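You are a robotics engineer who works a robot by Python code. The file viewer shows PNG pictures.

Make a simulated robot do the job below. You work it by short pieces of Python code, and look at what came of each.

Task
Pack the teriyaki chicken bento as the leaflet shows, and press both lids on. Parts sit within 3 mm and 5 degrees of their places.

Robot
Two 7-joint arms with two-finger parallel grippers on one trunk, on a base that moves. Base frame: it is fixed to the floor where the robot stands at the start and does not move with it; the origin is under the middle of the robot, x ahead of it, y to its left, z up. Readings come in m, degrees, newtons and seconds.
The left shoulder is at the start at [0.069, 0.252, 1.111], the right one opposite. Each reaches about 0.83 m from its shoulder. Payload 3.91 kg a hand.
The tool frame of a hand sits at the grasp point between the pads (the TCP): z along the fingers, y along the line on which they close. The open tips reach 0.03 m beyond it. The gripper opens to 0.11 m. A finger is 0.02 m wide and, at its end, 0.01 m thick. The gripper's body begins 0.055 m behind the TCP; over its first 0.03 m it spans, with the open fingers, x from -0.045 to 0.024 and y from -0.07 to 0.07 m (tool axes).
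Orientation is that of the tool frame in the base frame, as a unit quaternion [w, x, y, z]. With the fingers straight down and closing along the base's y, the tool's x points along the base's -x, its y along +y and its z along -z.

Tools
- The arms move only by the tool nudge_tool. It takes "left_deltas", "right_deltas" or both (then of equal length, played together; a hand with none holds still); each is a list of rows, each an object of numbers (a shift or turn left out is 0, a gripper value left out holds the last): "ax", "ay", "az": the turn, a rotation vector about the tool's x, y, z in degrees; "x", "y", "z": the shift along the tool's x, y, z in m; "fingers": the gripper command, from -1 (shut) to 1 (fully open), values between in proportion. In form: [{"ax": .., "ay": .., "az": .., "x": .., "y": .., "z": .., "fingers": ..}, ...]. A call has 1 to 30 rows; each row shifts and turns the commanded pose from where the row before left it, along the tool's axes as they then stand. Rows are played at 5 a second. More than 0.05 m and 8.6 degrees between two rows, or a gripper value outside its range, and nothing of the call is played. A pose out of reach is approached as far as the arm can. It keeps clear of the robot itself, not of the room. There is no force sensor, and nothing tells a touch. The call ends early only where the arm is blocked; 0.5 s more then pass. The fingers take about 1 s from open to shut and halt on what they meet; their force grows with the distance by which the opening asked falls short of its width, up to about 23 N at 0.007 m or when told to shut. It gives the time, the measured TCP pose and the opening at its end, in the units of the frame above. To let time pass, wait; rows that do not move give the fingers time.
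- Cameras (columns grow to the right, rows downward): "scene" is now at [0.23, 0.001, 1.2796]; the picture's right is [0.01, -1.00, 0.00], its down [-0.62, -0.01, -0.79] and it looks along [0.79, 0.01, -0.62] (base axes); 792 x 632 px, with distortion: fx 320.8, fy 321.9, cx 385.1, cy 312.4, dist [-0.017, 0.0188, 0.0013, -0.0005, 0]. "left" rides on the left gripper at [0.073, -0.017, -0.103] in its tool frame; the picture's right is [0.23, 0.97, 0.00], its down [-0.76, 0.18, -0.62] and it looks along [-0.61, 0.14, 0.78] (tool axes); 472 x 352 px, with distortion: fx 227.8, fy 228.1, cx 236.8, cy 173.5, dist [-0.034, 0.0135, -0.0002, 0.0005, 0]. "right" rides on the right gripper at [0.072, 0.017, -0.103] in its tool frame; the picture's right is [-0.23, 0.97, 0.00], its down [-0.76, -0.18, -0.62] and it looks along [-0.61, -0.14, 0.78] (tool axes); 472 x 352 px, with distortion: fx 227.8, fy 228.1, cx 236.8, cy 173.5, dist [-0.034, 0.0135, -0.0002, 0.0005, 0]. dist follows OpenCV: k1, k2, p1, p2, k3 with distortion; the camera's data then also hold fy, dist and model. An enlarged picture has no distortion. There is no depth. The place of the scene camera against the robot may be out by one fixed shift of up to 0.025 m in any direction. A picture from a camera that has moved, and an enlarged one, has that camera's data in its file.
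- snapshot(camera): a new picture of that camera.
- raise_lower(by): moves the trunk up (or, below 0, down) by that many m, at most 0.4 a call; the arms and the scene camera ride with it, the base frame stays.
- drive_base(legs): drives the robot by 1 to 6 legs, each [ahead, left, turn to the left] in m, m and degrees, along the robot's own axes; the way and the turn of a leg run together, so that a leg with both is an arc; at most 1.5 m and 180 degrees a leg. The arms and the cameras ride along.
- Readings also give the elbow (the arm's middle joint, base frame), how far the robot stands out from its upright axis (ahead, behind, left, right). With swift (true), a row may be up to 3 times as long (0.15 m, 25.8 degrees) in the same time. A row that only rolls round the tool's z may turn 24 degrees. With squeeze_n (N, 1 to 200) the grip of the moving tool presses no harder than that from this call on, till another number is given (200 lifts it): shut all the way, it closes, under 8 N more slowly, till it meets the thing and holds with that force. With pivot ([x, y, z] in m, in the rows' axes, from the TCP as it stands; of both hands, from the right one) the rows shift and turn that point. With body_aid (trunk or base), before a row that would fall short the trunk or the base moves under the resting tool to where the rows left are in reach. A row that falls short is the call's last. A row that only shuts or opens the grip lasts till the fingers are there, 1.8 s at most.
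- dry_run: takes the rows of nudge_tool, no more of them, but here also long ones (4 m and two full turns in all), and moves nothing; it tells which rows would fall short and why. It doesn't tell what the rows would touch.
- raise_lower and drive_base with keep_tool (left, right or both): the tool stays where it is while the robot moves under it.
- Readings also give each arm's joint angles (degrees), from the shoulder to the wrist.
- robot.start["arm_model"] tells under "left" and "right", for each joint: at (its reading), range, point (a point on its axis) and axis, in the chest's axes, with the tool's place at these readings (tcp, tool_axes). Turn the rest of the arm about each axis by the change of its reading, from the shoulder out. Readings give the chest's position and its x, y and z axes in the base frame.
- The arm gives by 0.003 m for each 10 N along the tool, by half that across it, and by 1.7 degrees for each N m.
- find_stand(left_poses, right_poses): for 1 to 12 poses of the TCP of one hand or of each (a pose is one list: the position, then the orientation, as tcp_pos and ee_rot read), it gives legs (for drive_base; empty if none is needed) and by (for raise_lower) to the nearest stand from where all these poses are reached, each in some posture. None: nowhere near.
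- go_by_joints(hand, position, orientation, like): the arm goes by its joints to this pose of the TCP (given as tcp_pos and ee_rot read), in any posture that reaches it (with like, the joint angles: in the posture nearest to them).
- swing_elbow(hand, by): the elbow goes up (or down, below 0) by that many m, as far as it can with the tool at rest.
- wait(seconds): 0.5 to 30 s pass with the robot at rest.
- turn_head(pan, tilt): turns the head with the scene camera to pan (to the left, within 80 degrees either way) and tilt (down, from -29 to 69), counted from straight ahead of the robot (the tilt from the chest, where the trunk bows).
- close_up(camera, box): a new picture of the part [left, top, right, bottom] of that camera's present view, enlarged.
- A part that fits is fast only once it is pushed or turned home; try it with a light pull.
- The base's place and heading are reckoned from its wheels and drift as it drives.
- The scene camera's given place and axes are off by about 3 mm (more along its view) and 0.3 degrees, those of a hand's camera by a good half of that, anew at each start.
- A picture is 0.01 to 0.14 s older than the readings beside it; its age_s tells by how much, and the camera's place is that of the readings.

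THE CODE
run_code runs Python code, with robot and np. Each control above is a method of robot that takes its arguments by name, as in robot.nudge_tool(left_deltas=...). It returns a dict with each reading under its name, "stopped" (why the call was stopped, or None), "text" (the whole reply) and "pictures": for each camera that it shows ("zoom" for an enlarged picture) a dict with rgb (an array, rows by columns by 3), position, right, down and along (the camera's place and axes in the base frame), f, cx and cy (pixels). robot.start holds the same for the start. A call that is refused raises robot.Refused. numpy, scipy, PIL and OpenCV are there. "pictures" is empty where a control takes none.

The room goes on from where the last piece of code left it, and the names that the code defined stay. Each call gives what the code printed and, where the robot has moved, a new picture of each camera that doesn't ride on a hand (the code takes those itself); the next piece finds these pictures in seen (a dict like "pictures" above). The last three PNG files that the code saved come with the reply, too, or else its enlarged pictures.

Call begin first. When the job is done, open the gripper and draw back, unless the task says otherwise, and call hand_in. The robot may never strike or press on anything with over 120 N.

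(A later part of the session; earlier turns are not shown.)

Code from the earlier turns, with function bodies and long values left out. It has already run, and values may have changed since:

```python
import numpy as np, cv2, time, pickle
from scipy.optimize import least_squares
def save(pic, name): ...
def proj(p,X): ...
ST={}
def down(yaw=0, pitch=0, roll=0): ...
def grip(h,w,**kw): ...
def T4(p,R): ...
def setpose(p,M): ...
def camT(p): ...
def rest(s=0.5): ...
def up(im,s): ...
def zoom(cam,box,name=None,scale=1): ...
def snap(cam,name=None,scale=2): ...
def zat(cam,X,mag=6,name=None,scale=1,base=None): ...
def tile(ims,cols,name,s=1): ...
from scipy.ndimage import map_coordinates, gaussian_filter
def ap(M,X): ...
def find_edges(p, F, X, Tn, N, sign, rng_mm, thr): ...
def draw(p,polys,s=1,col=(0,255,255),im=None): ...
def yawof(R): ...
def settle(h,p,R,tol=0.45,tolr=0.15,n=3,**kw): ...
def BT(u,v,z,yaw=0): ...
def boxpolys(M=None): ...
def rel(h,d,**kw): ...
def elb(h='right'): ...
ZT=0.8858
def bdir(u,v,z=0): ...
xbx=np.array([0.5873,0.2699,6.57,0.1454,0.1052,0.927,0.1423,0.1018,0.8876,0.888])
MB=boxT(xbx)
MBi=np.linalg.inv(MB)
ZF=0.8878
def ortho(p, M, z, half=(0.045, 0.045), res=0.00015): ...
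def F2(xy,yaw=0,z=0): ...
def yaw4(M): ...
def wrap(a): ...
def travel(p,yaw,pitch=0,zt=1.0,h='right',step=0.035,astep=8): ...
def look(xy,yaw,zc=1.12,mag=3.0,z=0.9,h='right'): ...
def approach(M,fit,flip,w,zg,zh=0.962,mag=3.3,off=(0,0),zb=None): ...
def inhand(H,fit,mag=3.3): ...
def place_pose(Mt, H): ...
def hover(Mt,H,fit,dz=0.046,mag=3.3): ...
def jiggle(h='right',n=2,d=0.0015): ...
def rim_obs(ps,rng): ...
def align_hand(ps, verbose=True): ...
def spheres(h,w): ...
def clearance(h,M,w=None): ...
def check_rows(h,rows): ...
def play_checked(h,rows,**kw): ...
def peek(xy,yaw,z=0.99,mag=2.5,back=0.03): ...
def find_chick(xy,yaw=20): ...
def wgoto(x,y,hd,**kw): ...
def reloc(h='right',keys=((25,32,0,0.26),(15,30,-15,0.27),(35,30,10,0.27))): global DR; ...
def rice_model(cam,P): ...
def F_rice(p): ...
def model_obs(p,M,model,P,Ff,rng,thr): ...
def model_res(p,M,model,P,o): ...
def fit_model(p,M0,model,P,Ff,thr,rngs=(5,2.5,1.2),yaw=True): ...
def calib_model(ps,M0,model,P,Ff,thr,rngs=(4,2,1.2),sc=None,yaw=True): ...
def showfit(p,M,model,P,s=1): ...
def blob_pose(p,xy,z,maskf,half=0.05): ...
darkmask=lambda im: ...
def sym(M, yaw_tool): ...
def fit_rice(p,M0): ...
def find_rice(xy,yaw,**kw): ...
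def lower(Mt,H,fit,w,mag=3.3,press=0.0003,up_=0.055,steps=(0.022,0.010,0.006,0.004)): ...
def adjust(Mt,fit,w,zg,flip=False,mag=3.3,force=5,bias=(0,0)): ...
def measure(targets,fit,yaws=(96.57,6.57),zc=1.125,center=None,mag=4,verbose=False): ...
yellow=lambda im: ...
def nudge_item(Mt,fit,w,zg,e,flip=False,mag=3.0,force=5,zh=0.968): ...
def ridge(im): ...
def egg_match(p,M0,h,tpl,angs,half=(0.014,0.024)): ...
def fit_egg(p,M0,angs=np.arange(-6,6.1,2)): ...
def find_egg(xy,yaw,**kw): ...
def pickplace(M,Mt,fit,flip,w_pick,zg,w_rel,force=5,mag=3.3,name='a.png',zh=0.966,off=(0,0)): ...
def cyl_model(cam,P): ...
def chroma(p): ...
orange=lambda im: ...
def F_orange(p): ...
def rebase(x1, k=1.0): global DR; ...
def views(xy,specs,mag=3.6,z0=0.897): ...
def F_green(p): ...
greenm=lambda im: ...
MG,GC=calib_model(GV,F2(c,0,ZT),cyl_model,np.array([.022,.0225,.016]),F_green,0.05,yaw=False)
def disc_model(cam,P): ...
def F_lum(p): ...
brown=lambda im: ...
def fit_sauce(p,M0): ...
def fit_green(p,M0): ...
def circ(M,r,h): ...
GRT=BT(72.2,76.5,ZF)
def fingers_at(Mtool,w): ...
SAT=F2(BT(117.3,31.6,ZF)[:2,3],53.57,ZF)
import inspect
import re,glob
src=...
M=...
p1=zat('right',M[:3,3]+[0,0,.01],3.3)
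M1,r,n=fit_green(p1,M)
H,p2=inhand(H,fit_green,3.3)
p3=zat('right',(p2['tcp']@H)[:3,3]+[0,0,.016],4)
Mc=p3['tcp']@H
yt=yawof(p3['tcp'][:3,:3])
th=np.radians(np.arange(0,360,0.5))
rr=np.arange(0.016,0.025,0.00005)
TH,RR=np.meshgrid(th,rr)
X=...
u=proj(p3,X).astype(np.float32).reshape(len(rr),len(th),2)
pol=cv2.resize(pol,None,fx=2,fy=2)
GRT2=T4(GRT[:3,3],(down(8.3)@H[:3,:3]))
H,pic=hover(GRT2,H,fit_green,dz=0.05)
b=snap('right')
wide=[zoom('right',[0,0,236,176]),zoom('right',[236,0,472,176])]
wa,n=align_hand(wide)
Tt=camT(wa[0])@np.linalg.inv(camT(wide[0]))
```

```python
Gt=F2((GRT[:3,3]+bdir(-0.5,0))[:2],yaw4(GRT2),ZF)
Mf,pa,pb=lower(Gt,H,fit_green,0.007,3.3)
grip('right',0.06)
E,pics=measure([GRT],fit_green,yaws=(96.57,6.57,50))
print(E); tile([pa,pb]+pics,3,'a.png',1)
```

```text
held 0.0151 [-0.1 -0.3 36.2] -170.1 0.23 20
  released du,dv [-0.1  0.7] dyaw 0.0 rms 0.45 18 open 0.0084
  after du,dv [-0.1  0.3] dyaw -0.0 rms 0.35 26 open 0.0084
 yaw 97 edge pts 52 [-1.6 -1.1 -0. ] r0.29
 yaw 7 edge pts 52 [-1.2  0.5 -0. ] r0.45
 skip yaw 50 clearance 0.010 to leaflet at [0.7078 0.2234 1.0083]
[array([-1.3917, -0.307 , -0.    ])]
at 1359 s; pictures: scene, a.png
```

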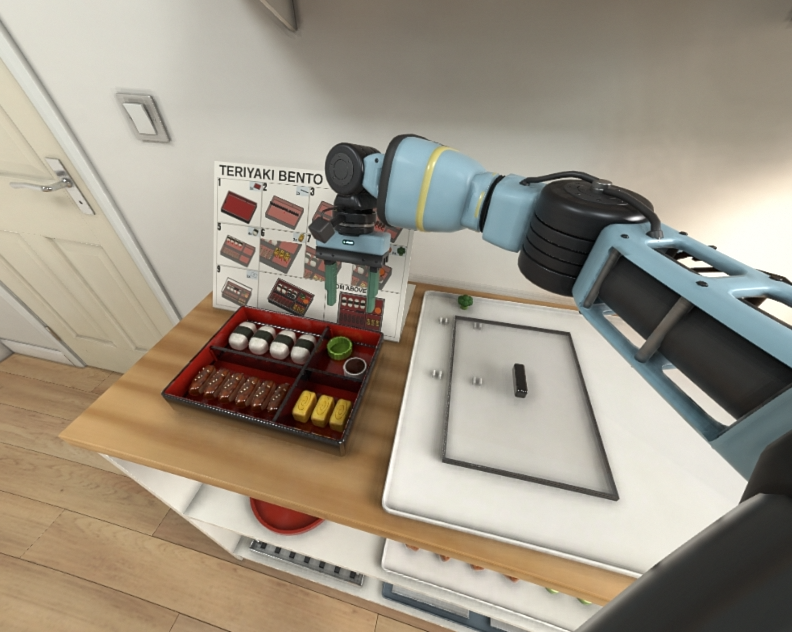

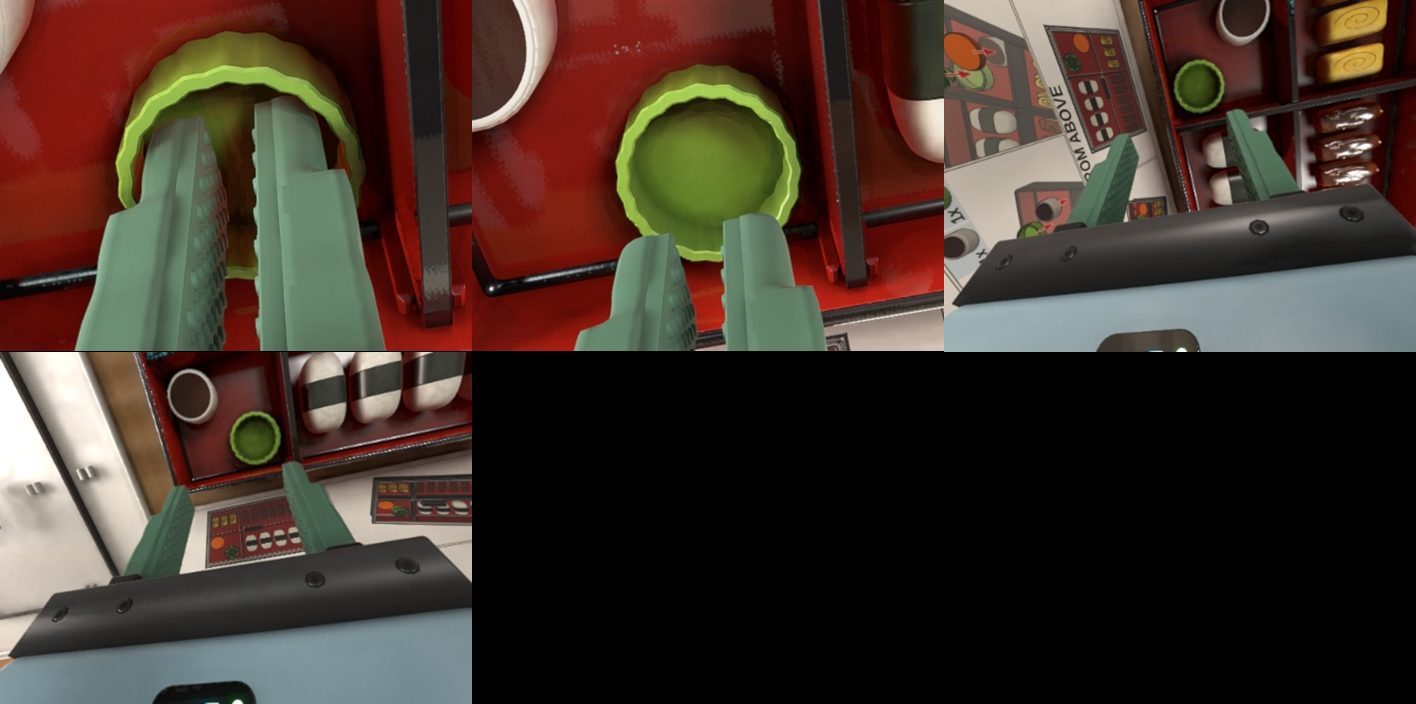

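```python
def ring_model(cam,P):
    r,h=P; return [np.array(x,float) for x in zip(*[((r*np.cos(a),r*np.sin(a),h),(-np.sin(a),np.cos(a),0),(np.cos(a),np.sin(a),0)) for a in np.radians(np.arange(0,360,4.5))])]
def F_G(p): return gaussian_filter(p['rgb'][...,1].astype(float)/255,0.8)
def fit_gtop(p,M0): return fit_model(p,M0,ring_model,np.array([0.0226,0.0161]),F_G,0.02,rngs=(2.5,1.5,1.2),yaw=False)
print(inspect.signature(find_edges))
for yaw,xy in ((96.57,BT(72,60,ZF,0)[:2,3]),(6.57,BT(72,50,ZF,0)[:2,3]),(-40,BT(72,50,ZF,0)[:2,3]),(140,BT(72,50,ZF,0)[:2,3])):
    E,pics=measure([GRT],fit_gtop,yaws=(yaw,),center=np.r_[xy,0.9])
    E,pics=measure([SAT],fit_sauce,yaws=(yaw,),center=np.r_[xy,0.9])
    if yaw==6.57:
        p=zat('right',BT(62,80,0.91,0)[:3,3],3.5); M,r,n=fit_gtop(p,GRT); im=draw(p,[ap(M,ring_model(0,(0.0226,0.0161))[0])]+boxpolys(xbx) if 0 else [x[None] for x in ap(M,ring_model(0,(0.0226,0.0161))[0])[::4]]+[ap(MB,np.array([[u_,0.06,0.9212-MB[2,3]],[u_,0.1052,0.9212-MB[2,3]]])) for u_ in (0.0374,0.042)],2); save(im,'a.png')
```

```text
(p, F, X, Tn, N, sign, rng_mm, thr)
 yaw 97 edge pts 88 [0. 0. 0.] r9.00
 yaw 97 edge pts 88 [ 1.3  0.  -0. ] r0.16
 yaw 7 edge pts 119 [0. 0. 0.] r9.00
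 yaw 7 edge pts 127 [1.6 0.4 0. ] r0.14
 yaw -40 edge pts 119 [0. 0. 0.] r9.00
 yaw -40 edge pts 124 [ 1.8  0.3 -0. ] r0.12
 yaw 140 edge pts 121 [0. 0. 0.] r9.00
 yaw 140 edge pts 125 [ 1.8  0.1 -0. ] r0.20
at 1385 s; pictures: scene, a.png
```

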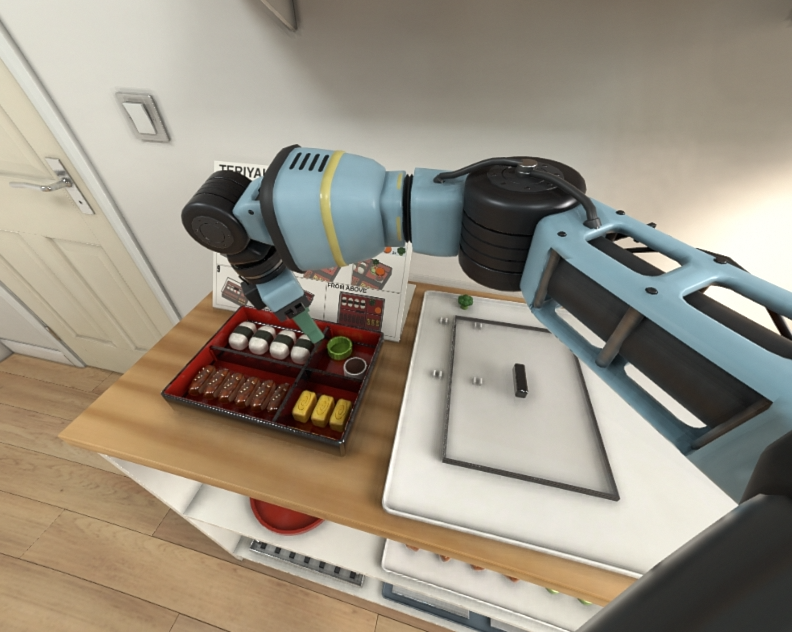

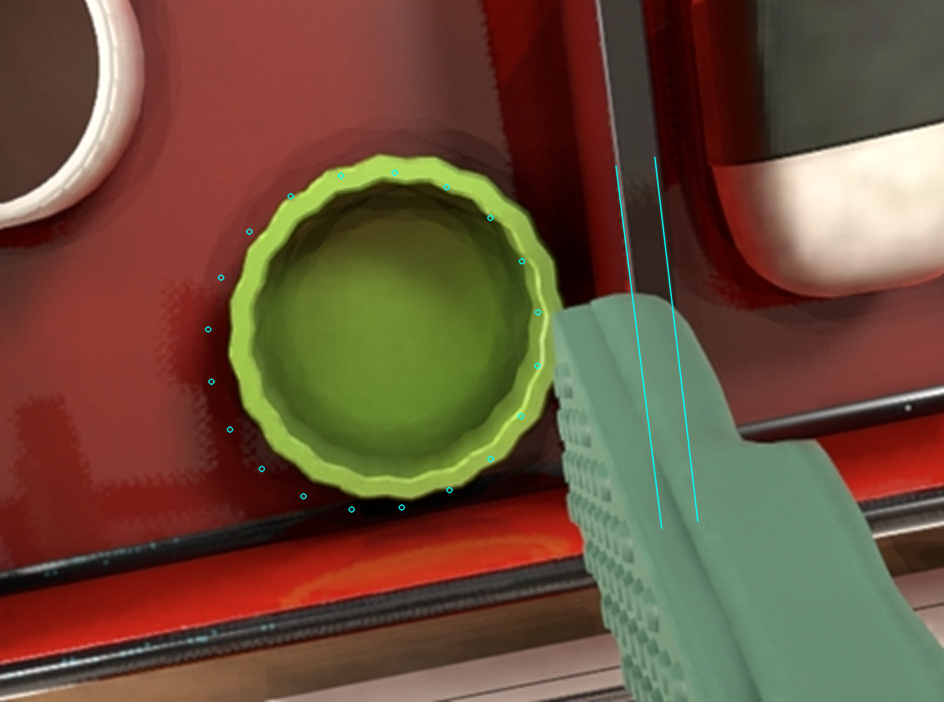

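```python
def F_G(p): return -gaussian_filter(p['rgb'][...,1].astype(float)/255,0.8)
M,r,n=fit_gtop(p,GRT); print(np.round((ap(MBi,M[:3,3])-ap(MBi,GRT[:3,3]))*1000,1),r,n)
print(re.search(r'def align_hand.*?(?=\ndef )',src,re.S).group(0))
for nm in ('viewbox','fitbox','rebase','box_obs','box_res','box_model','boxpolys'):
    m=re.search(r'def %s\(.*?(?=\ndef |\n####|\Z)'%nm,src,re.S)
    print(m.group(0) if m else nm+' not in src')
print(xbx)
```

```text
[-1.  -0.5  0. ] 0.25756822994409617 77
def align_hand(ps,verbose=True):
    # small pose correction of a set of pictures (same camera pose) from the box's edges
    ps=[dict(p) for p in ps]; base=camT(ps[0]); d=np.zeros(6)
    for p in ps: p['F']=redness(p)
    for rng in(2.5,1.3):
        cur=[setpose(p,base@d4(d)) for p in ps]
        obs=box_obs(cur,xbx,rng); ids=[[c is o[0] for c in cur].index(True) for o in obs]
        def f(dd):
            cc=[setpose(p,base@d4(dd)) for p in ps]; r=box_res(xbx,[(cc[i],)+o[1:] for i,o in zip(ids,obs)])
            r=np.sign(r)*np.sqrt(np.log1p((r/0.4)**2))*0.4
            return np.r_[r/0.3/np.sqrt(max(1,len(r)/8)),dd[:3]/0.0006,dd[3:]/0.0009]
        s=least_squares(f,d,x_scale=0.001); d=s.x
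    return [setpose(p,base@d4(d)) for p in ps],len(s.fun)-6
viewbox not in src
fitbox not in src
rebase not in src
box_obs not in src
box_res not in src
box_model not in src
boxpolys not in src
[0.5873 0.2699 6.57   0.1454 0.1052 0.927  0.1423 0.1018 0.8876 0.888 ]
at 1385 s; pictures: none, as the robot has not moved
```

```python
import glob
fs=sorted(glob.glob('/workdir/runs/*')); print(len(fs),fs[:3],fs[-2:])
import dis
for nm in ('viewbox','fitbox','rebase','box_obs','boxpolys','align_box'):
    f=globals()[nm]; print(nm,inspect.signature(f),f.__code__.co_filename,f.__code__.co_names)
```

```text
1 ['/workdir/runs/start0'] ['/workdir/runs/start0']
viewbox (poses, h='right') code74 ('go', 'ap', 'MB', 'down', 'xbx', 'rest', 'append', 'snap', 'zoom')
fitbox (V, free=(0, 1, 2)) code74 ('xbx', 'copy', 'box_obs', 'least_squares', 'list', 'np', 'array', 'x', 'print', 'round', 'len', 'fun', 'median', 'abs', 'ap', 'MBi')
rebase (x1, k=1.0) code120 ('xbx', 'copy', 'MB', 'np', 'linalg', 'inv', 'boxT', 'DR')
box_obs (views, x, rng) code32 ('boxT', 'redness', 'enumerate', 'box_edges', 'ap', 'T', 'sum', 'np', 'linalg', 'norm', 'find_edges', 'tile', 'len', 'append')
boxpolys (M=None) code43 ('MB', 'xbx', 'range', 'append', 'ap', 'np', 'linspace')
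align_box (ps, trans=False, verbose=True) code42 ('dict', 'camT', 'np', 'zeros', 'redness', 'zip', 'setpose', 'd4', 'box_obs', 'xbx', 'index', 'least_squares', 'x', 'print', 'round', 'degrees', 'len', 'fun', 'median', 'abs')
at 1385 s; pictures: none, as the robot has not moved
```

```python
grip('right',0.10)
def overl(p,s=2):
    polys=boxpolys()+[ap(MB,np.array([[u_,v_,0.9212-MB[2,3]] for v_ in np.linspace(0.003,0.105,8)])) for u_ in (0.0374,0.042)]+[ap(MB,np.array([[u_,v_,0.9212-MB[2,3]] for u_ in np.linspace(0.04,0.145,8)])) for v_ in (-0.0023,0.0023)]
    polys+=[x[None] for x in ap(GRT,ring_model(0,(0.0226,0.0161))[0])[::4]]+[x[None] for x in ap(SAT,ring_model(0,(0.020,0.0247))[0])[::4]]
    return draw(p,polys,s)
out=[]
for k,(yaw,uv) in enumerate(((96.57,(100,50)),(6.57,(100,50)))):
    look(BT(*uv,ZF,0)[:2,3],yaw,1.125); jiggle(n=2); b=snap('right')
    wide=[zoom('right',[0,0,236,176]),zoom('right',[236,0,472,176])]; wa,n=align_hand(wide)
    p=zat('right',BT(95,52,0.915,0)[:3,3],2.4,base=b); pa=setpose(p,camT(wa[0]))
    for q,nm in ((p,'readings'),(pa,'aligned')):
        print(yaw,nm,[ (np.round((ap(MBi,f(q,t)[0][:3,3])-ap(MBi,t[:3,3]))[:2]*1000,1)) for f,t in ((fit_sauce,SAT),(fit_gtop,GRT))])
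    save(overl(p,3),'ab'[k]+'.png')
```

```text
96.57 readings [array([ 0.5, -0.1]), array([-1.3, -0.3])]
96.57 aligned [array([ 1.5, -0.5]), array([-0.4, -0.6])]
6.57 readings [array([0.5, 0.3]), array([-1.4,  0.3])]
6.57 aligned [array([0.9, 0.5]), array([-0.9,  0.5])]
at 1395 s; pictures: scene, a.png, b.png
```

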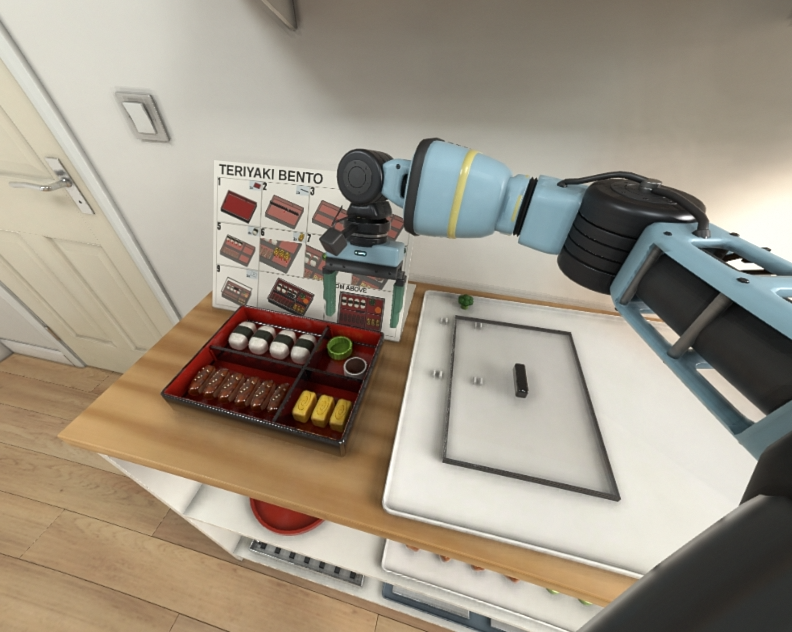

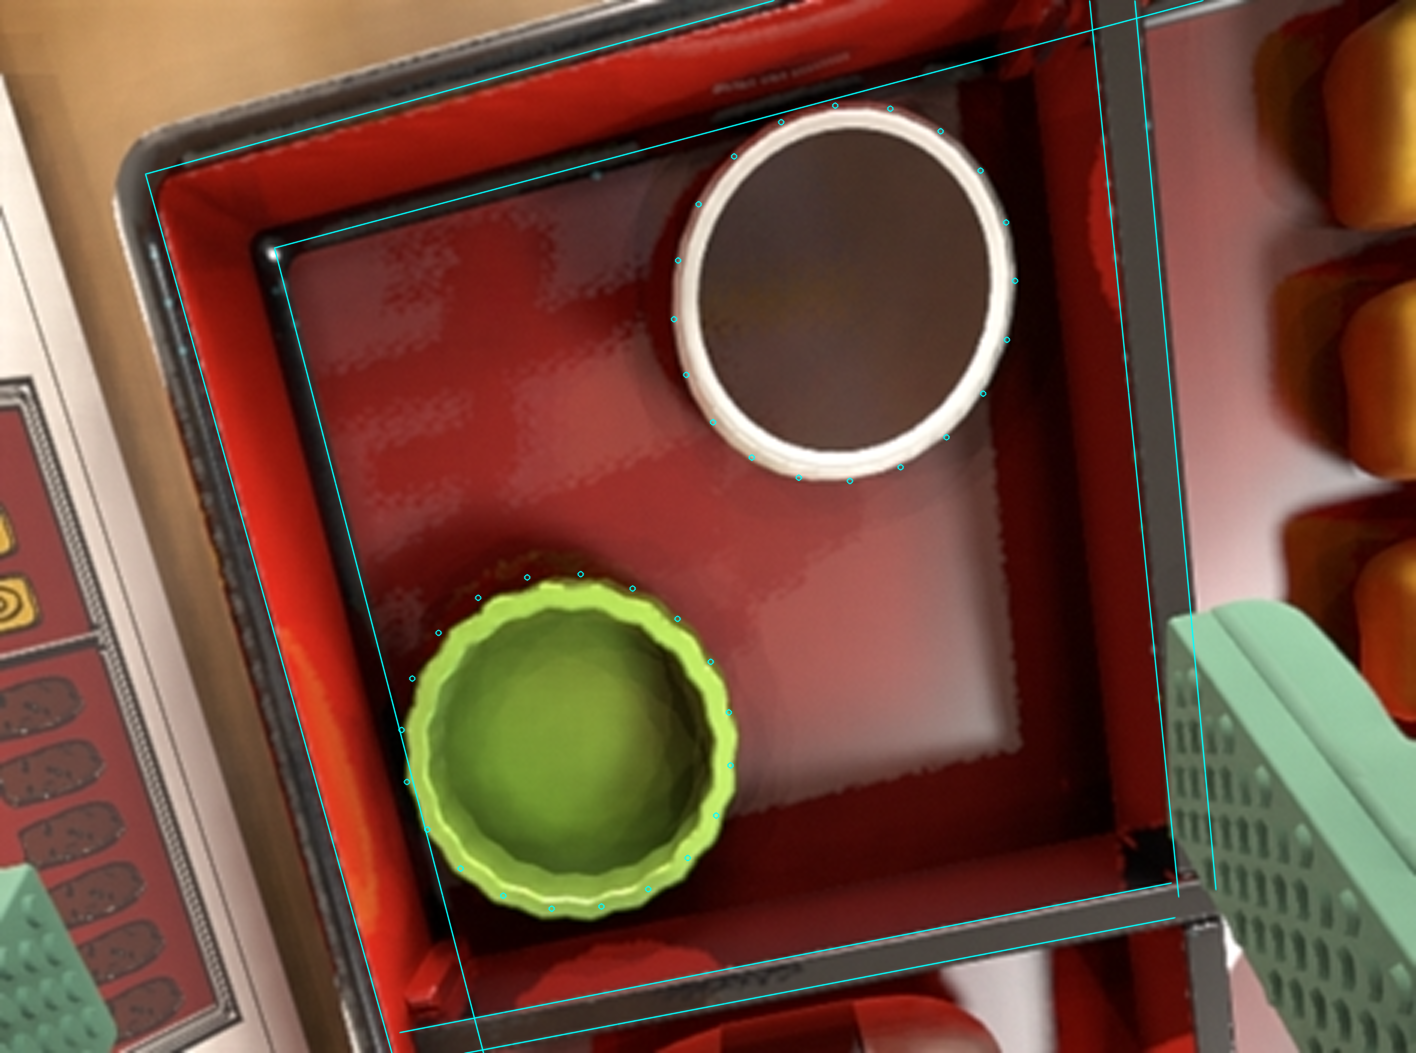

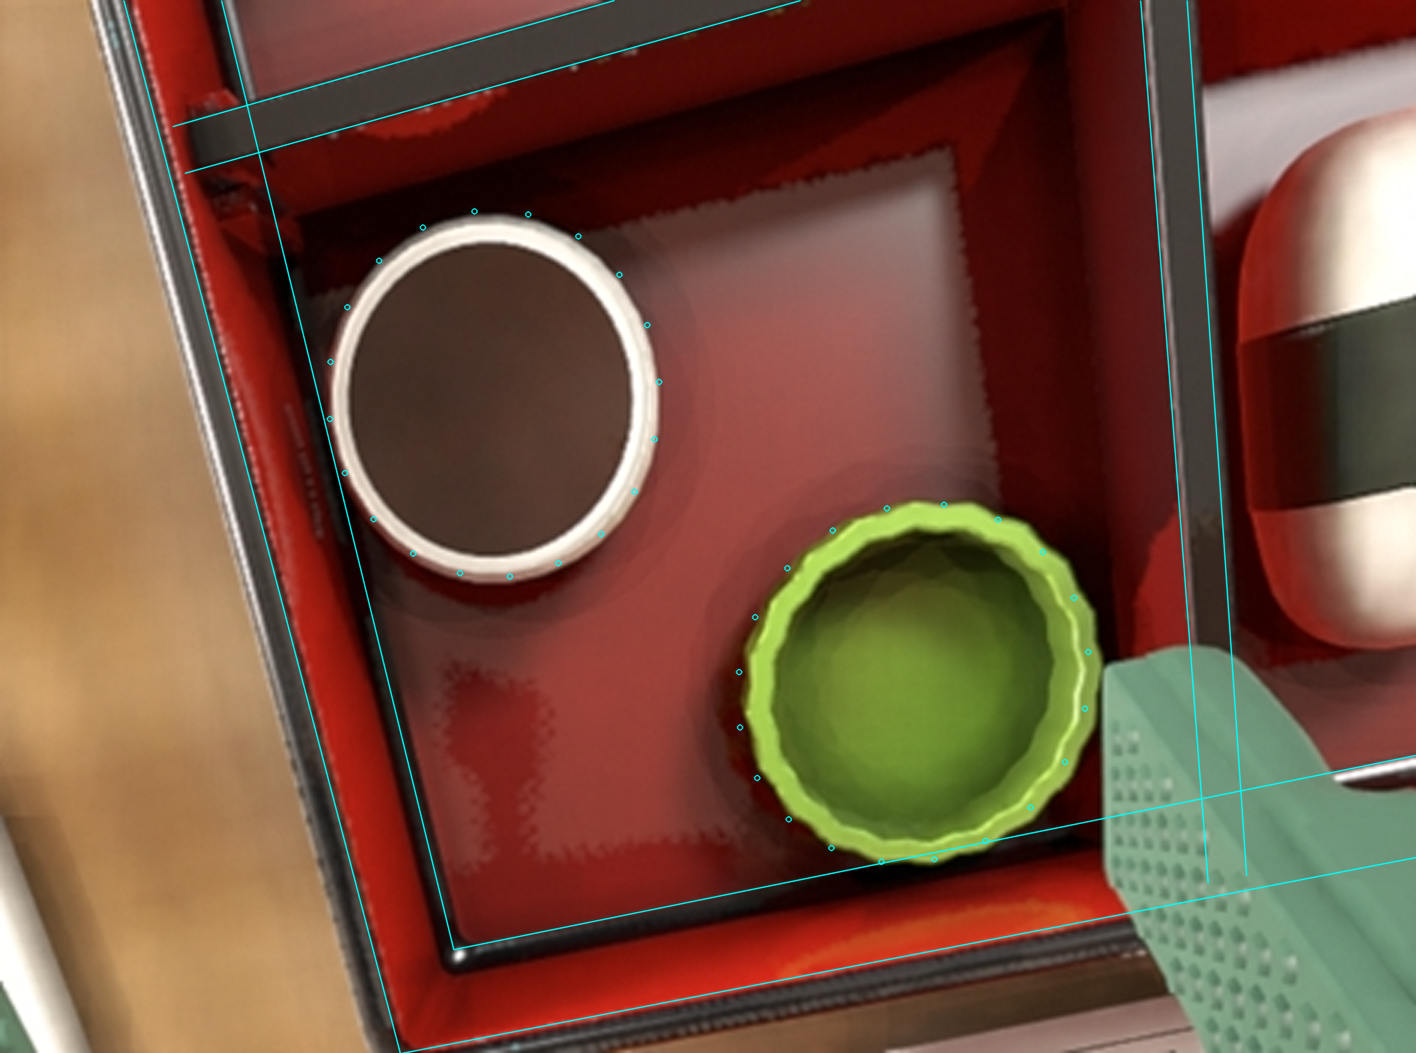

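```python
grip('right',0.07)
travel([0.68,0.05,1.03],10,zt=1.02)
xy=(0.885,0.02)
V=views(xy,[(0,-0.02,0.99),(0,0.0,0.975),(40,0.0,0.985),(-35,0.0,0.985),(70,-0.01,0.985)],mag=3.0,z0=0.905)
print(len(V),ST['right_joint angles'],elb() if 'elb' in globals() else '')
tile(V,3,'a.png',1)
```

```text
elbow [ 0.716 -0.248  1.189] shelf gap 0.236 [107.5, 50.9, -90.6, 67.2, 89.8, -87.3, -7.0]
5 [107.5, 50.9, -90.6, 67.2, 89.8, -87.3, -7.0] 0.2357180406900578
at 1420 s; pictures: scene, a.png
```

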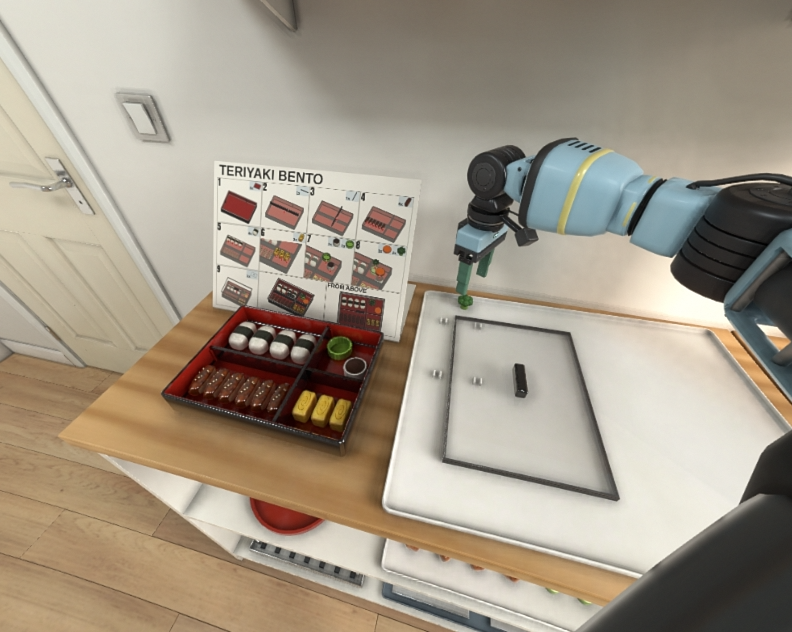

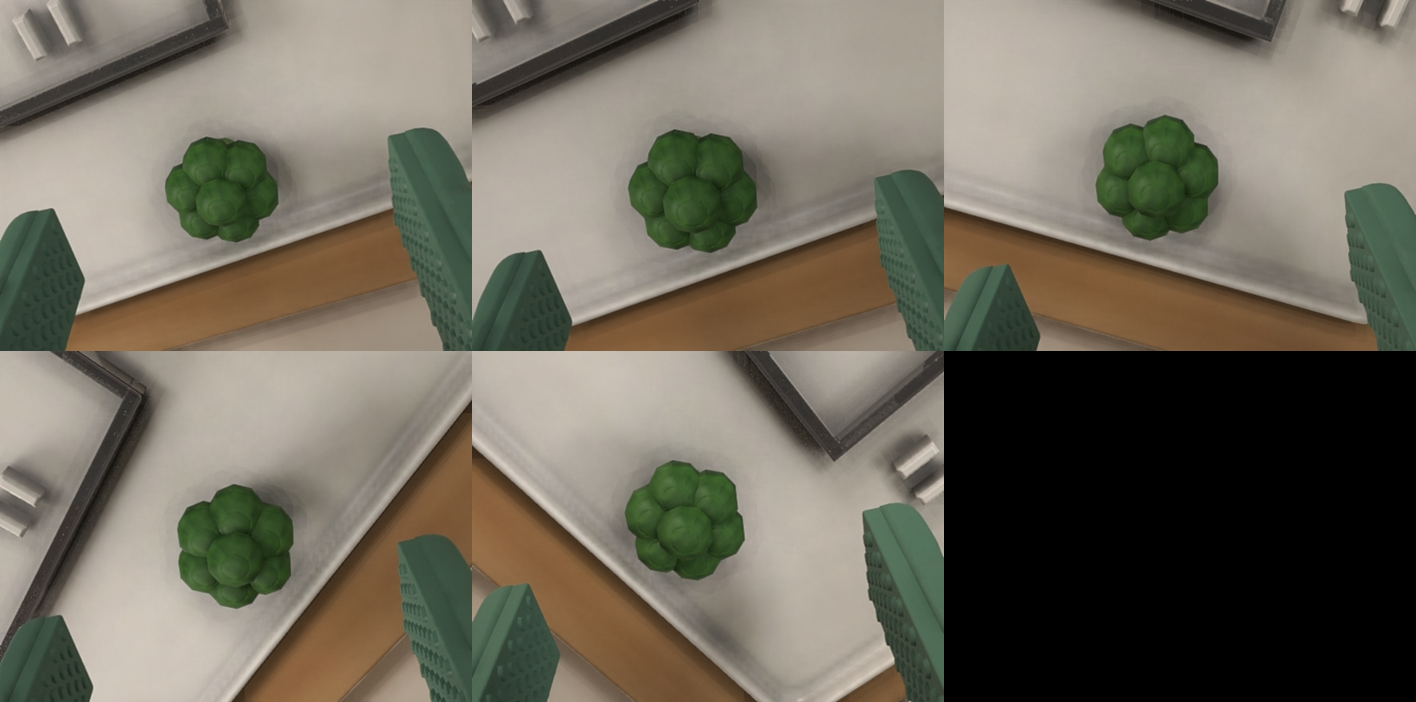

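```python
def broc_model(cam,P):
    a,s,zc=P; C=np.array([[a*np.cos(t),a*np.sin(t),zc] for t in np.radians(np.arange(0,360,60))]); out=[]
    ctr=np.array([0,0,zc]); vv=ctr-cam; vv/=np.linalg.norm(vv)
    for c in C:
        v=c-cam; d=np.linalg.norm(v); v/=d; o=c-ctr; e1=o-v*(o@v); e1/=np.linalg.norm(e1); e2=np.cross(v,e1)
        for t in np.radians(np.linspace(-42,42,7)):
            n=e1*np.cos(t)+e2*np.sin(t); out.append((c+n*s,np.cross(v,n),n))
    return [np.array(x,float) for x in zip(*out)]
def F_broc(p):
    im=p['rgb'].astype(float)+8; return gaussian_filter(-(im[...,1]-im[...,0])/im.sum(2)*3,0.8)
# initial centre by triangulating blob centroids
cs=[]
for p in V:
    im=p['rgb'].astype(float); m=((im[...,1]>im[...,0]*1.25)&(im[...,1]>im[...,2]*1.6)).astype(np.uint8)
    n,lab,st,ce=cv2.connectedComponentsWithStats(m); k=1+np.argmax(st[1:,4]); cs.append(ce[k])
s_=least_squares(lambda X:np.concatenate([proj(p,X)-c for p,c in zip(V,cs)]),[0.885,0.02,0.905]); print(s_.x,np.round(s_.fun,1))
best=[]
for a in (-90,-80,-70,-60,-50,-40):
    M0=F2(s_.x[:2],a,ZT); P=np.array([0.0105,0.0075,s_.x[2]-ZT]); M,r,n=fit_model(V[1],M0,broc_model,P,F_broc,0.03,rngs=(3,2,1.2)); best.append((r,n,yaw4(M),M))
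print([(round(b[0],2),b[1],round(b[2],1)) for b in best])
MBR,BR=calib_model(V,min(best,key=lambda b:b[0])[3],broc_model,P,F_broc,0.03,rngs=(2.5,1.5,1.2))
print(MBR[:3,3],yaw4(MBR),BR)
b=snap('scene'); z=zat('scene',MBR[:3,3]+[0,0,0.015],12,base=b)
tile([showfit(p,MBR,broc_model,BR) for p in V]+[cv2.resize(draw(z,[ap(MBR,np.array([[0,0,h]])) for h in (0,0.01,0.02,0.03)],1),(441,352))],3,'a.png',1)
```

```text
[0.8892 0.015  0.9027] [ 0.8 -0.2  0.7  1.   0.3  0.5 -0.6  0.5  0.5 -1.7]
[(0.56, 42, np.float64(-109.9)), (0.52, 18, np.float64(-82.5)), (0.59, 42, np.float64(-50.1)), (0.6, 42, np.float64(-47.9)), (0.59, 42, np.float64(-48.0)), (0.57, 42, np.float64(-50.1))]
calib [0.0062 0.0108 0.0182] view shifts [-0.1 -0.2 -0.  -0.2 -0.1 -0.  -0.  -0.  -0.   0.1  0.1  0.   0.3  0.2  0.1] res 0.32 [32, 31, 31, 30, 31]
[0.8891 0.0149 0.8858] -103.42270025199333 [0.0062 0.0108 0.0182]
at 1420 s; pictures: a.png
```

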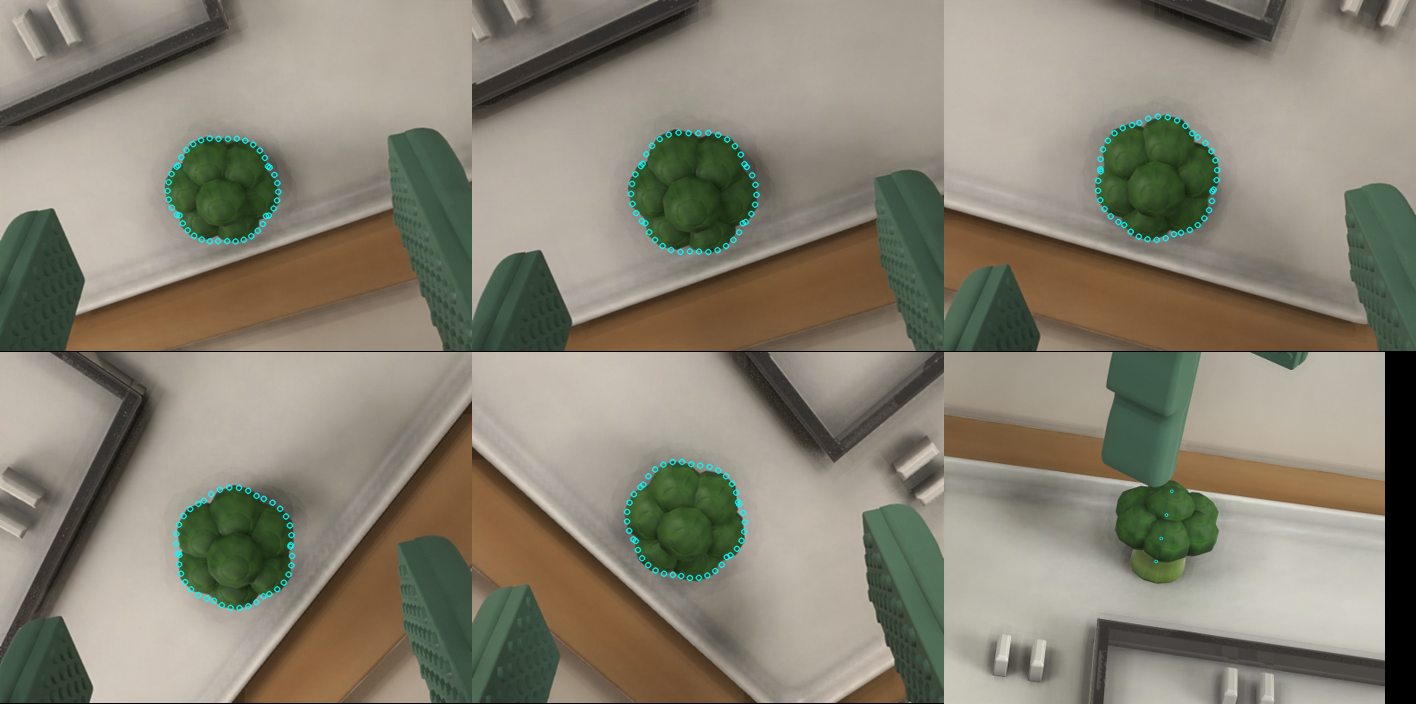

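```python
ims=[]
for p in V:
    im=ortho(p,F2(MBR[:2,3],0),ZT+0.018,(0.024,0.024),0.00015); ims.append(im)
    f=im.astype(float); m=((f[...,1]>f[...,0]*1.15)&(f[...,1]>f[...,2]*1.45)).astype(float); c0=(im.shape[0]-1)/2
    th=np.radians(np.arange(0,360,2)); rr=np.arange(0,0.023,0.0001)
    R_=np.array([map_coordinates(m,[c0-rr*np.sin(t)/0.00015,c0+rr*np.cos(t)/0.00015],order=1)[100:].sum()*0.1+10 for t in th])
    h6=(R_*np.exp(6j*th)).mean()*2; print(round(R_.mean(),2),round(abs(h6),2),round(np.degrees(np.angle(h6))/6,1),round(R_.max(),1),round(R_.min(),1))
tile(ims,5,'a.png',0.95)
```

```text
17.01 1.02 10.7 18.9 14.8
16.89 1.11 10.8 18.5 15.0
16.74 1.13 10.7 18.4 14.6
16.81 1.1 10.6 18.8 14.5
16.83 1.08 10.8 19.2 14.4
at 1420 s; pictures: a.png
```

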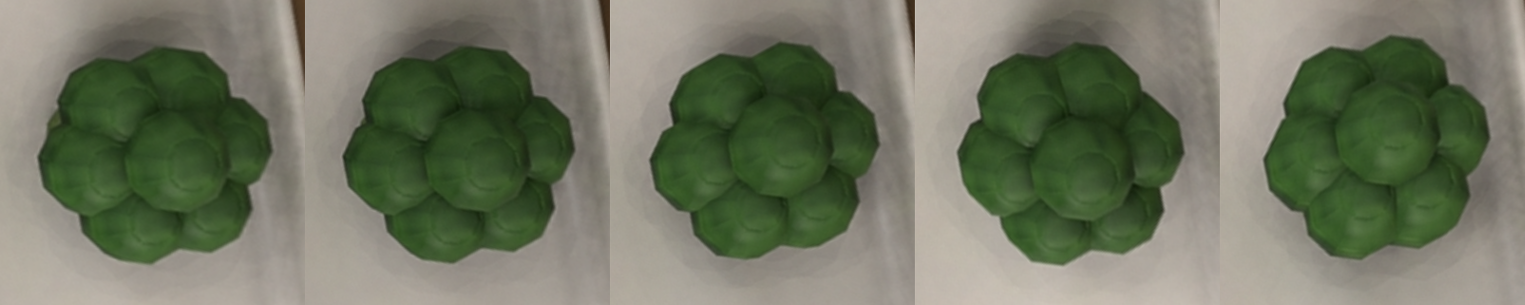

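```python
BR=np.array([0.0095,0.0077,0.018])
def fit_broc(p,M0): return fit_model(p,M0,broc_model,BR,F_broc,0.03,rngs=(2.5,1.5,1.2),yaw=False)
MBR=F2(MBR[:2,3],10.7,ZT)
M,p0=approach(MBR,fit_broc,True,0.048,ZT+0.045,zh=0.975,mag=3.3,off=(-0.003,0))
save(showfit(p0,M,broc_model,BR,2),'a.png')
```

```text
hover [0.8892 0.015 ] 10.7 0.24 42
 low [-2.7 -0.1 45.1] 180.0 0.24 42 [101.5, 48.2, -90.7, 62.4, 88.4, -81.6, 50.2]
at 1429 s; pictures: scene, a.png
```

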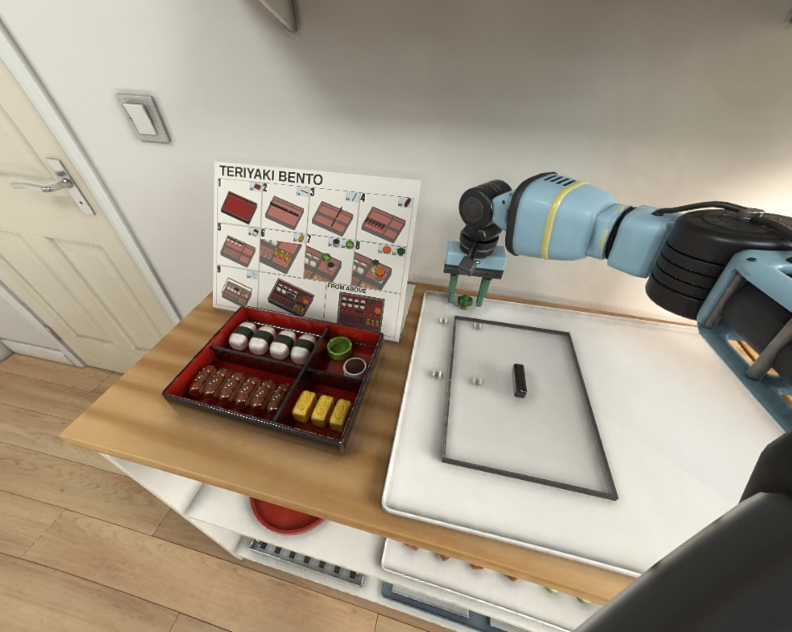

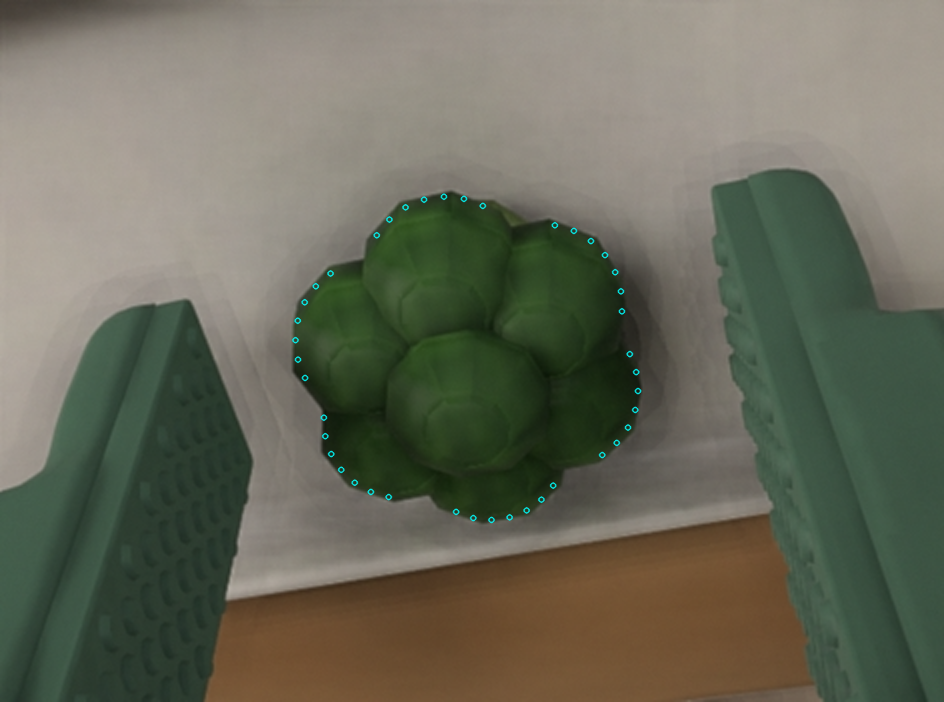

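```python
z0=zat('scene',M[:3,3]+[0,0,0.018],9)
grip('right',0.0,squeeze_n=4); rest(0.6); print(ST['right_opening'])
p1=zat('right',M[:3,3]+[0,0,.015],3.3); M1,r,n=fit_broc(p1,M); H=np.linalg.inv(p1['tcp'])@M1; print(np.round(H[:3,3]*1000,1),r,n)
z1=zat('scene',M[:3,3]+[0,0,0.018],9)
tile([showfit(p1,M1,broc_model,BR),cv2.resize(z0['rgb'],(441,352)),cv2.resize(z1['rgb'],(441,352))],3,'a.png',1.1)
```

```text
0.0334
[-2.7  0.4 45.1] 0.21730034231498446 42
at 1431 s; pictures: scene, a.png
```

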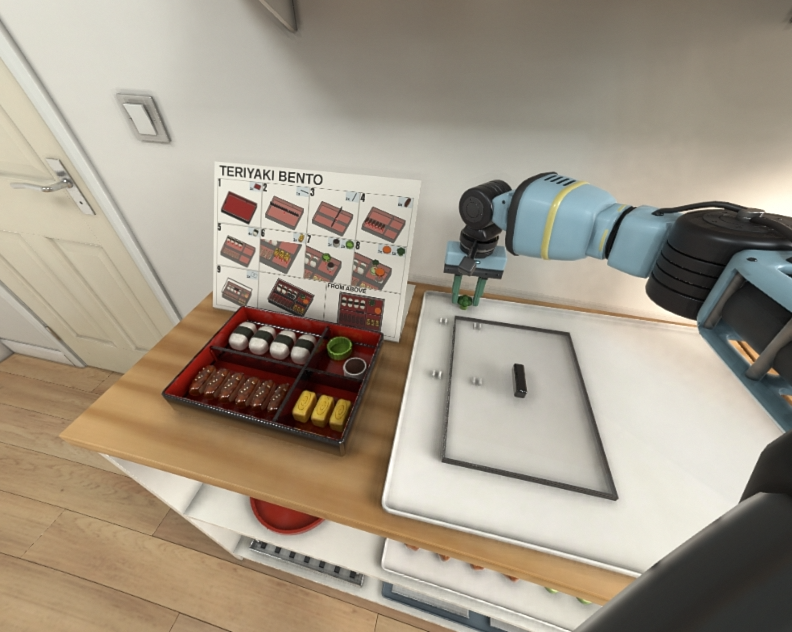

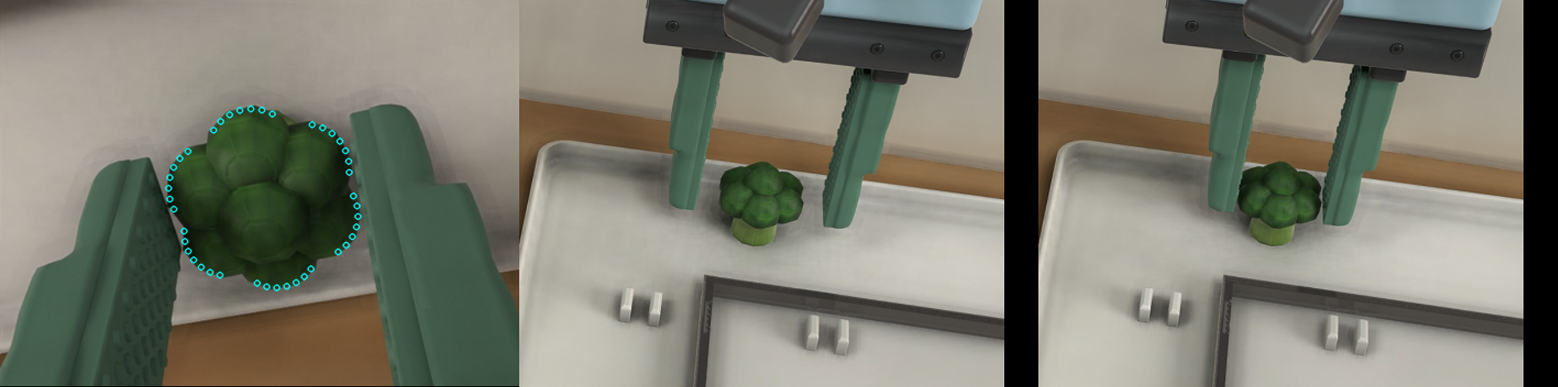

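```python
rel('right',[0,0,0.008],step=0.003,quiet=True); rest(1.0); H,p2=inhand(H,fit_broc,3.3)
z2=zat('scene',M[:3,3]+[0,0,0.025],9)
rel('right',[0,0,0.03],step=0.006,quiet=True); rest(1.0); H,p3=inhand(H,fit_broc,3.3)
z3=zat('scene',M[:3,3]+[0,0,0.05],9)
tile([showfit(p3,p3['tcp']@H,broc_model,BR),cv2.resize(z2['rgb'],(441,352)),cv2.resize(z3['rgb'],(441,352))],3,'a.png',1.1)
```

```text
held 0.0334 [-2.7  0.3 45.1] 180.0 0.22 42
 held 0.0334 [-2.6  0.3 45.1] 180.0 0.21 42
at 1436 s; pictures: scene, a.png
```

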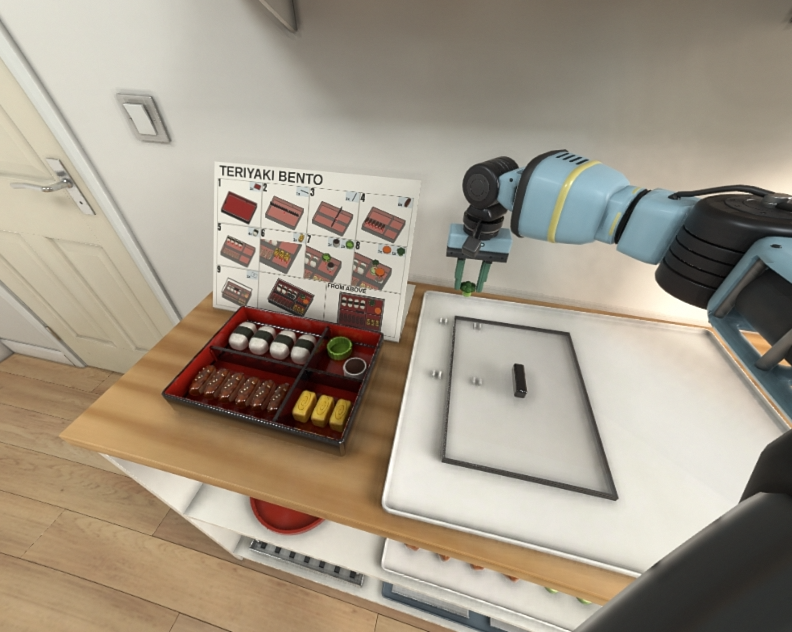

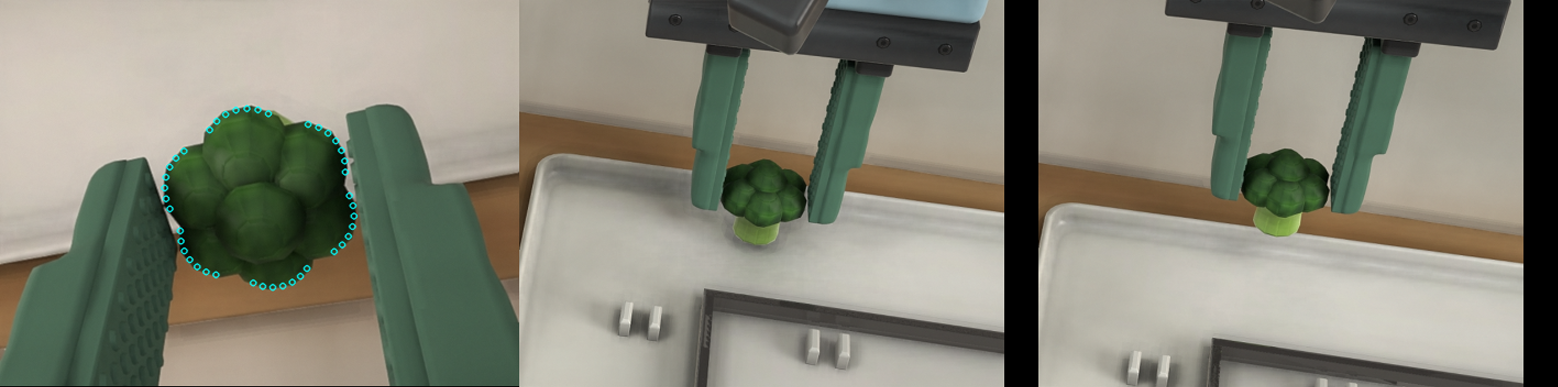

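```python
HB=H.copy()
BRT=F2(BT(71.4,76.5,ZF,0)[:2,3],38.3,ZF+0.0025)
p,R=place_pose(BRT,HB); print(p,yawof(R))
travel(p+[0,0,0.045],yawof(R),zt=1.01,step=0.025); rest()
settle('right',p+[0,0,0.045],R,tolr=0.4,n=2)
b=snap('right'); wide=[zoom('right',[0,0,236,176]),zoom('right',[236,0,472,176])]; wa,n=align_hand(wide)
Tt=camT(wa[0])@np.linalg.inv(camT(wide[0])); print(n,'shift at target',np.round(MBi[:3,:3]@(ap(Tt,GRT[:3,3])-GRT[:3,3])*1000,2))
q=zat('right',BRT[:3,3]+[0,0,0.03],2.4,base=b)
Mg,r,n=fit_gtop(q,GRT); print('cup',np.round((ap(MBi,Mg[:3,3]))[:2]*1000,1),r,n)
Tl=T4(p,R); w=0.0375
fp=[ap(Tl,np.array([[x,s*y,p[2]-0.9212] for x,y in ((-.01,w/2),(.01,w/2),(.01,w/2+.01),(-.01,w/2+.01),(-.01,w/2))])) for s in (1,-1)]
save(draw(q,fp+[ap(MB,np.array([[u_,v_,0.9212-MB[2,3]] for v_ in np.linspace(0.003,0.105,8)])) for u_ in (0.0374,0.042)]+[x[None] for x in ap(b['tcp']@HB,broc_model(ap(np.linalg.inv(b['tcp']@HB),q['position']),BR)[0])],2.5),'a.png')
```

```text
[0.6696 0.2058 0.9354] 38.269685099999066
  settled right [0.6697 0.2057 0.9802] [ 0.1 -0.2 -0.2] [-0.18 -0.25  0.25] open 0.0334
83 shift at target [ 0.18 -0.1  -0.14]
cup [71.3 76.7] 0.2991442003101092 57
at 1444 s; pictures: scene, a.png
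```

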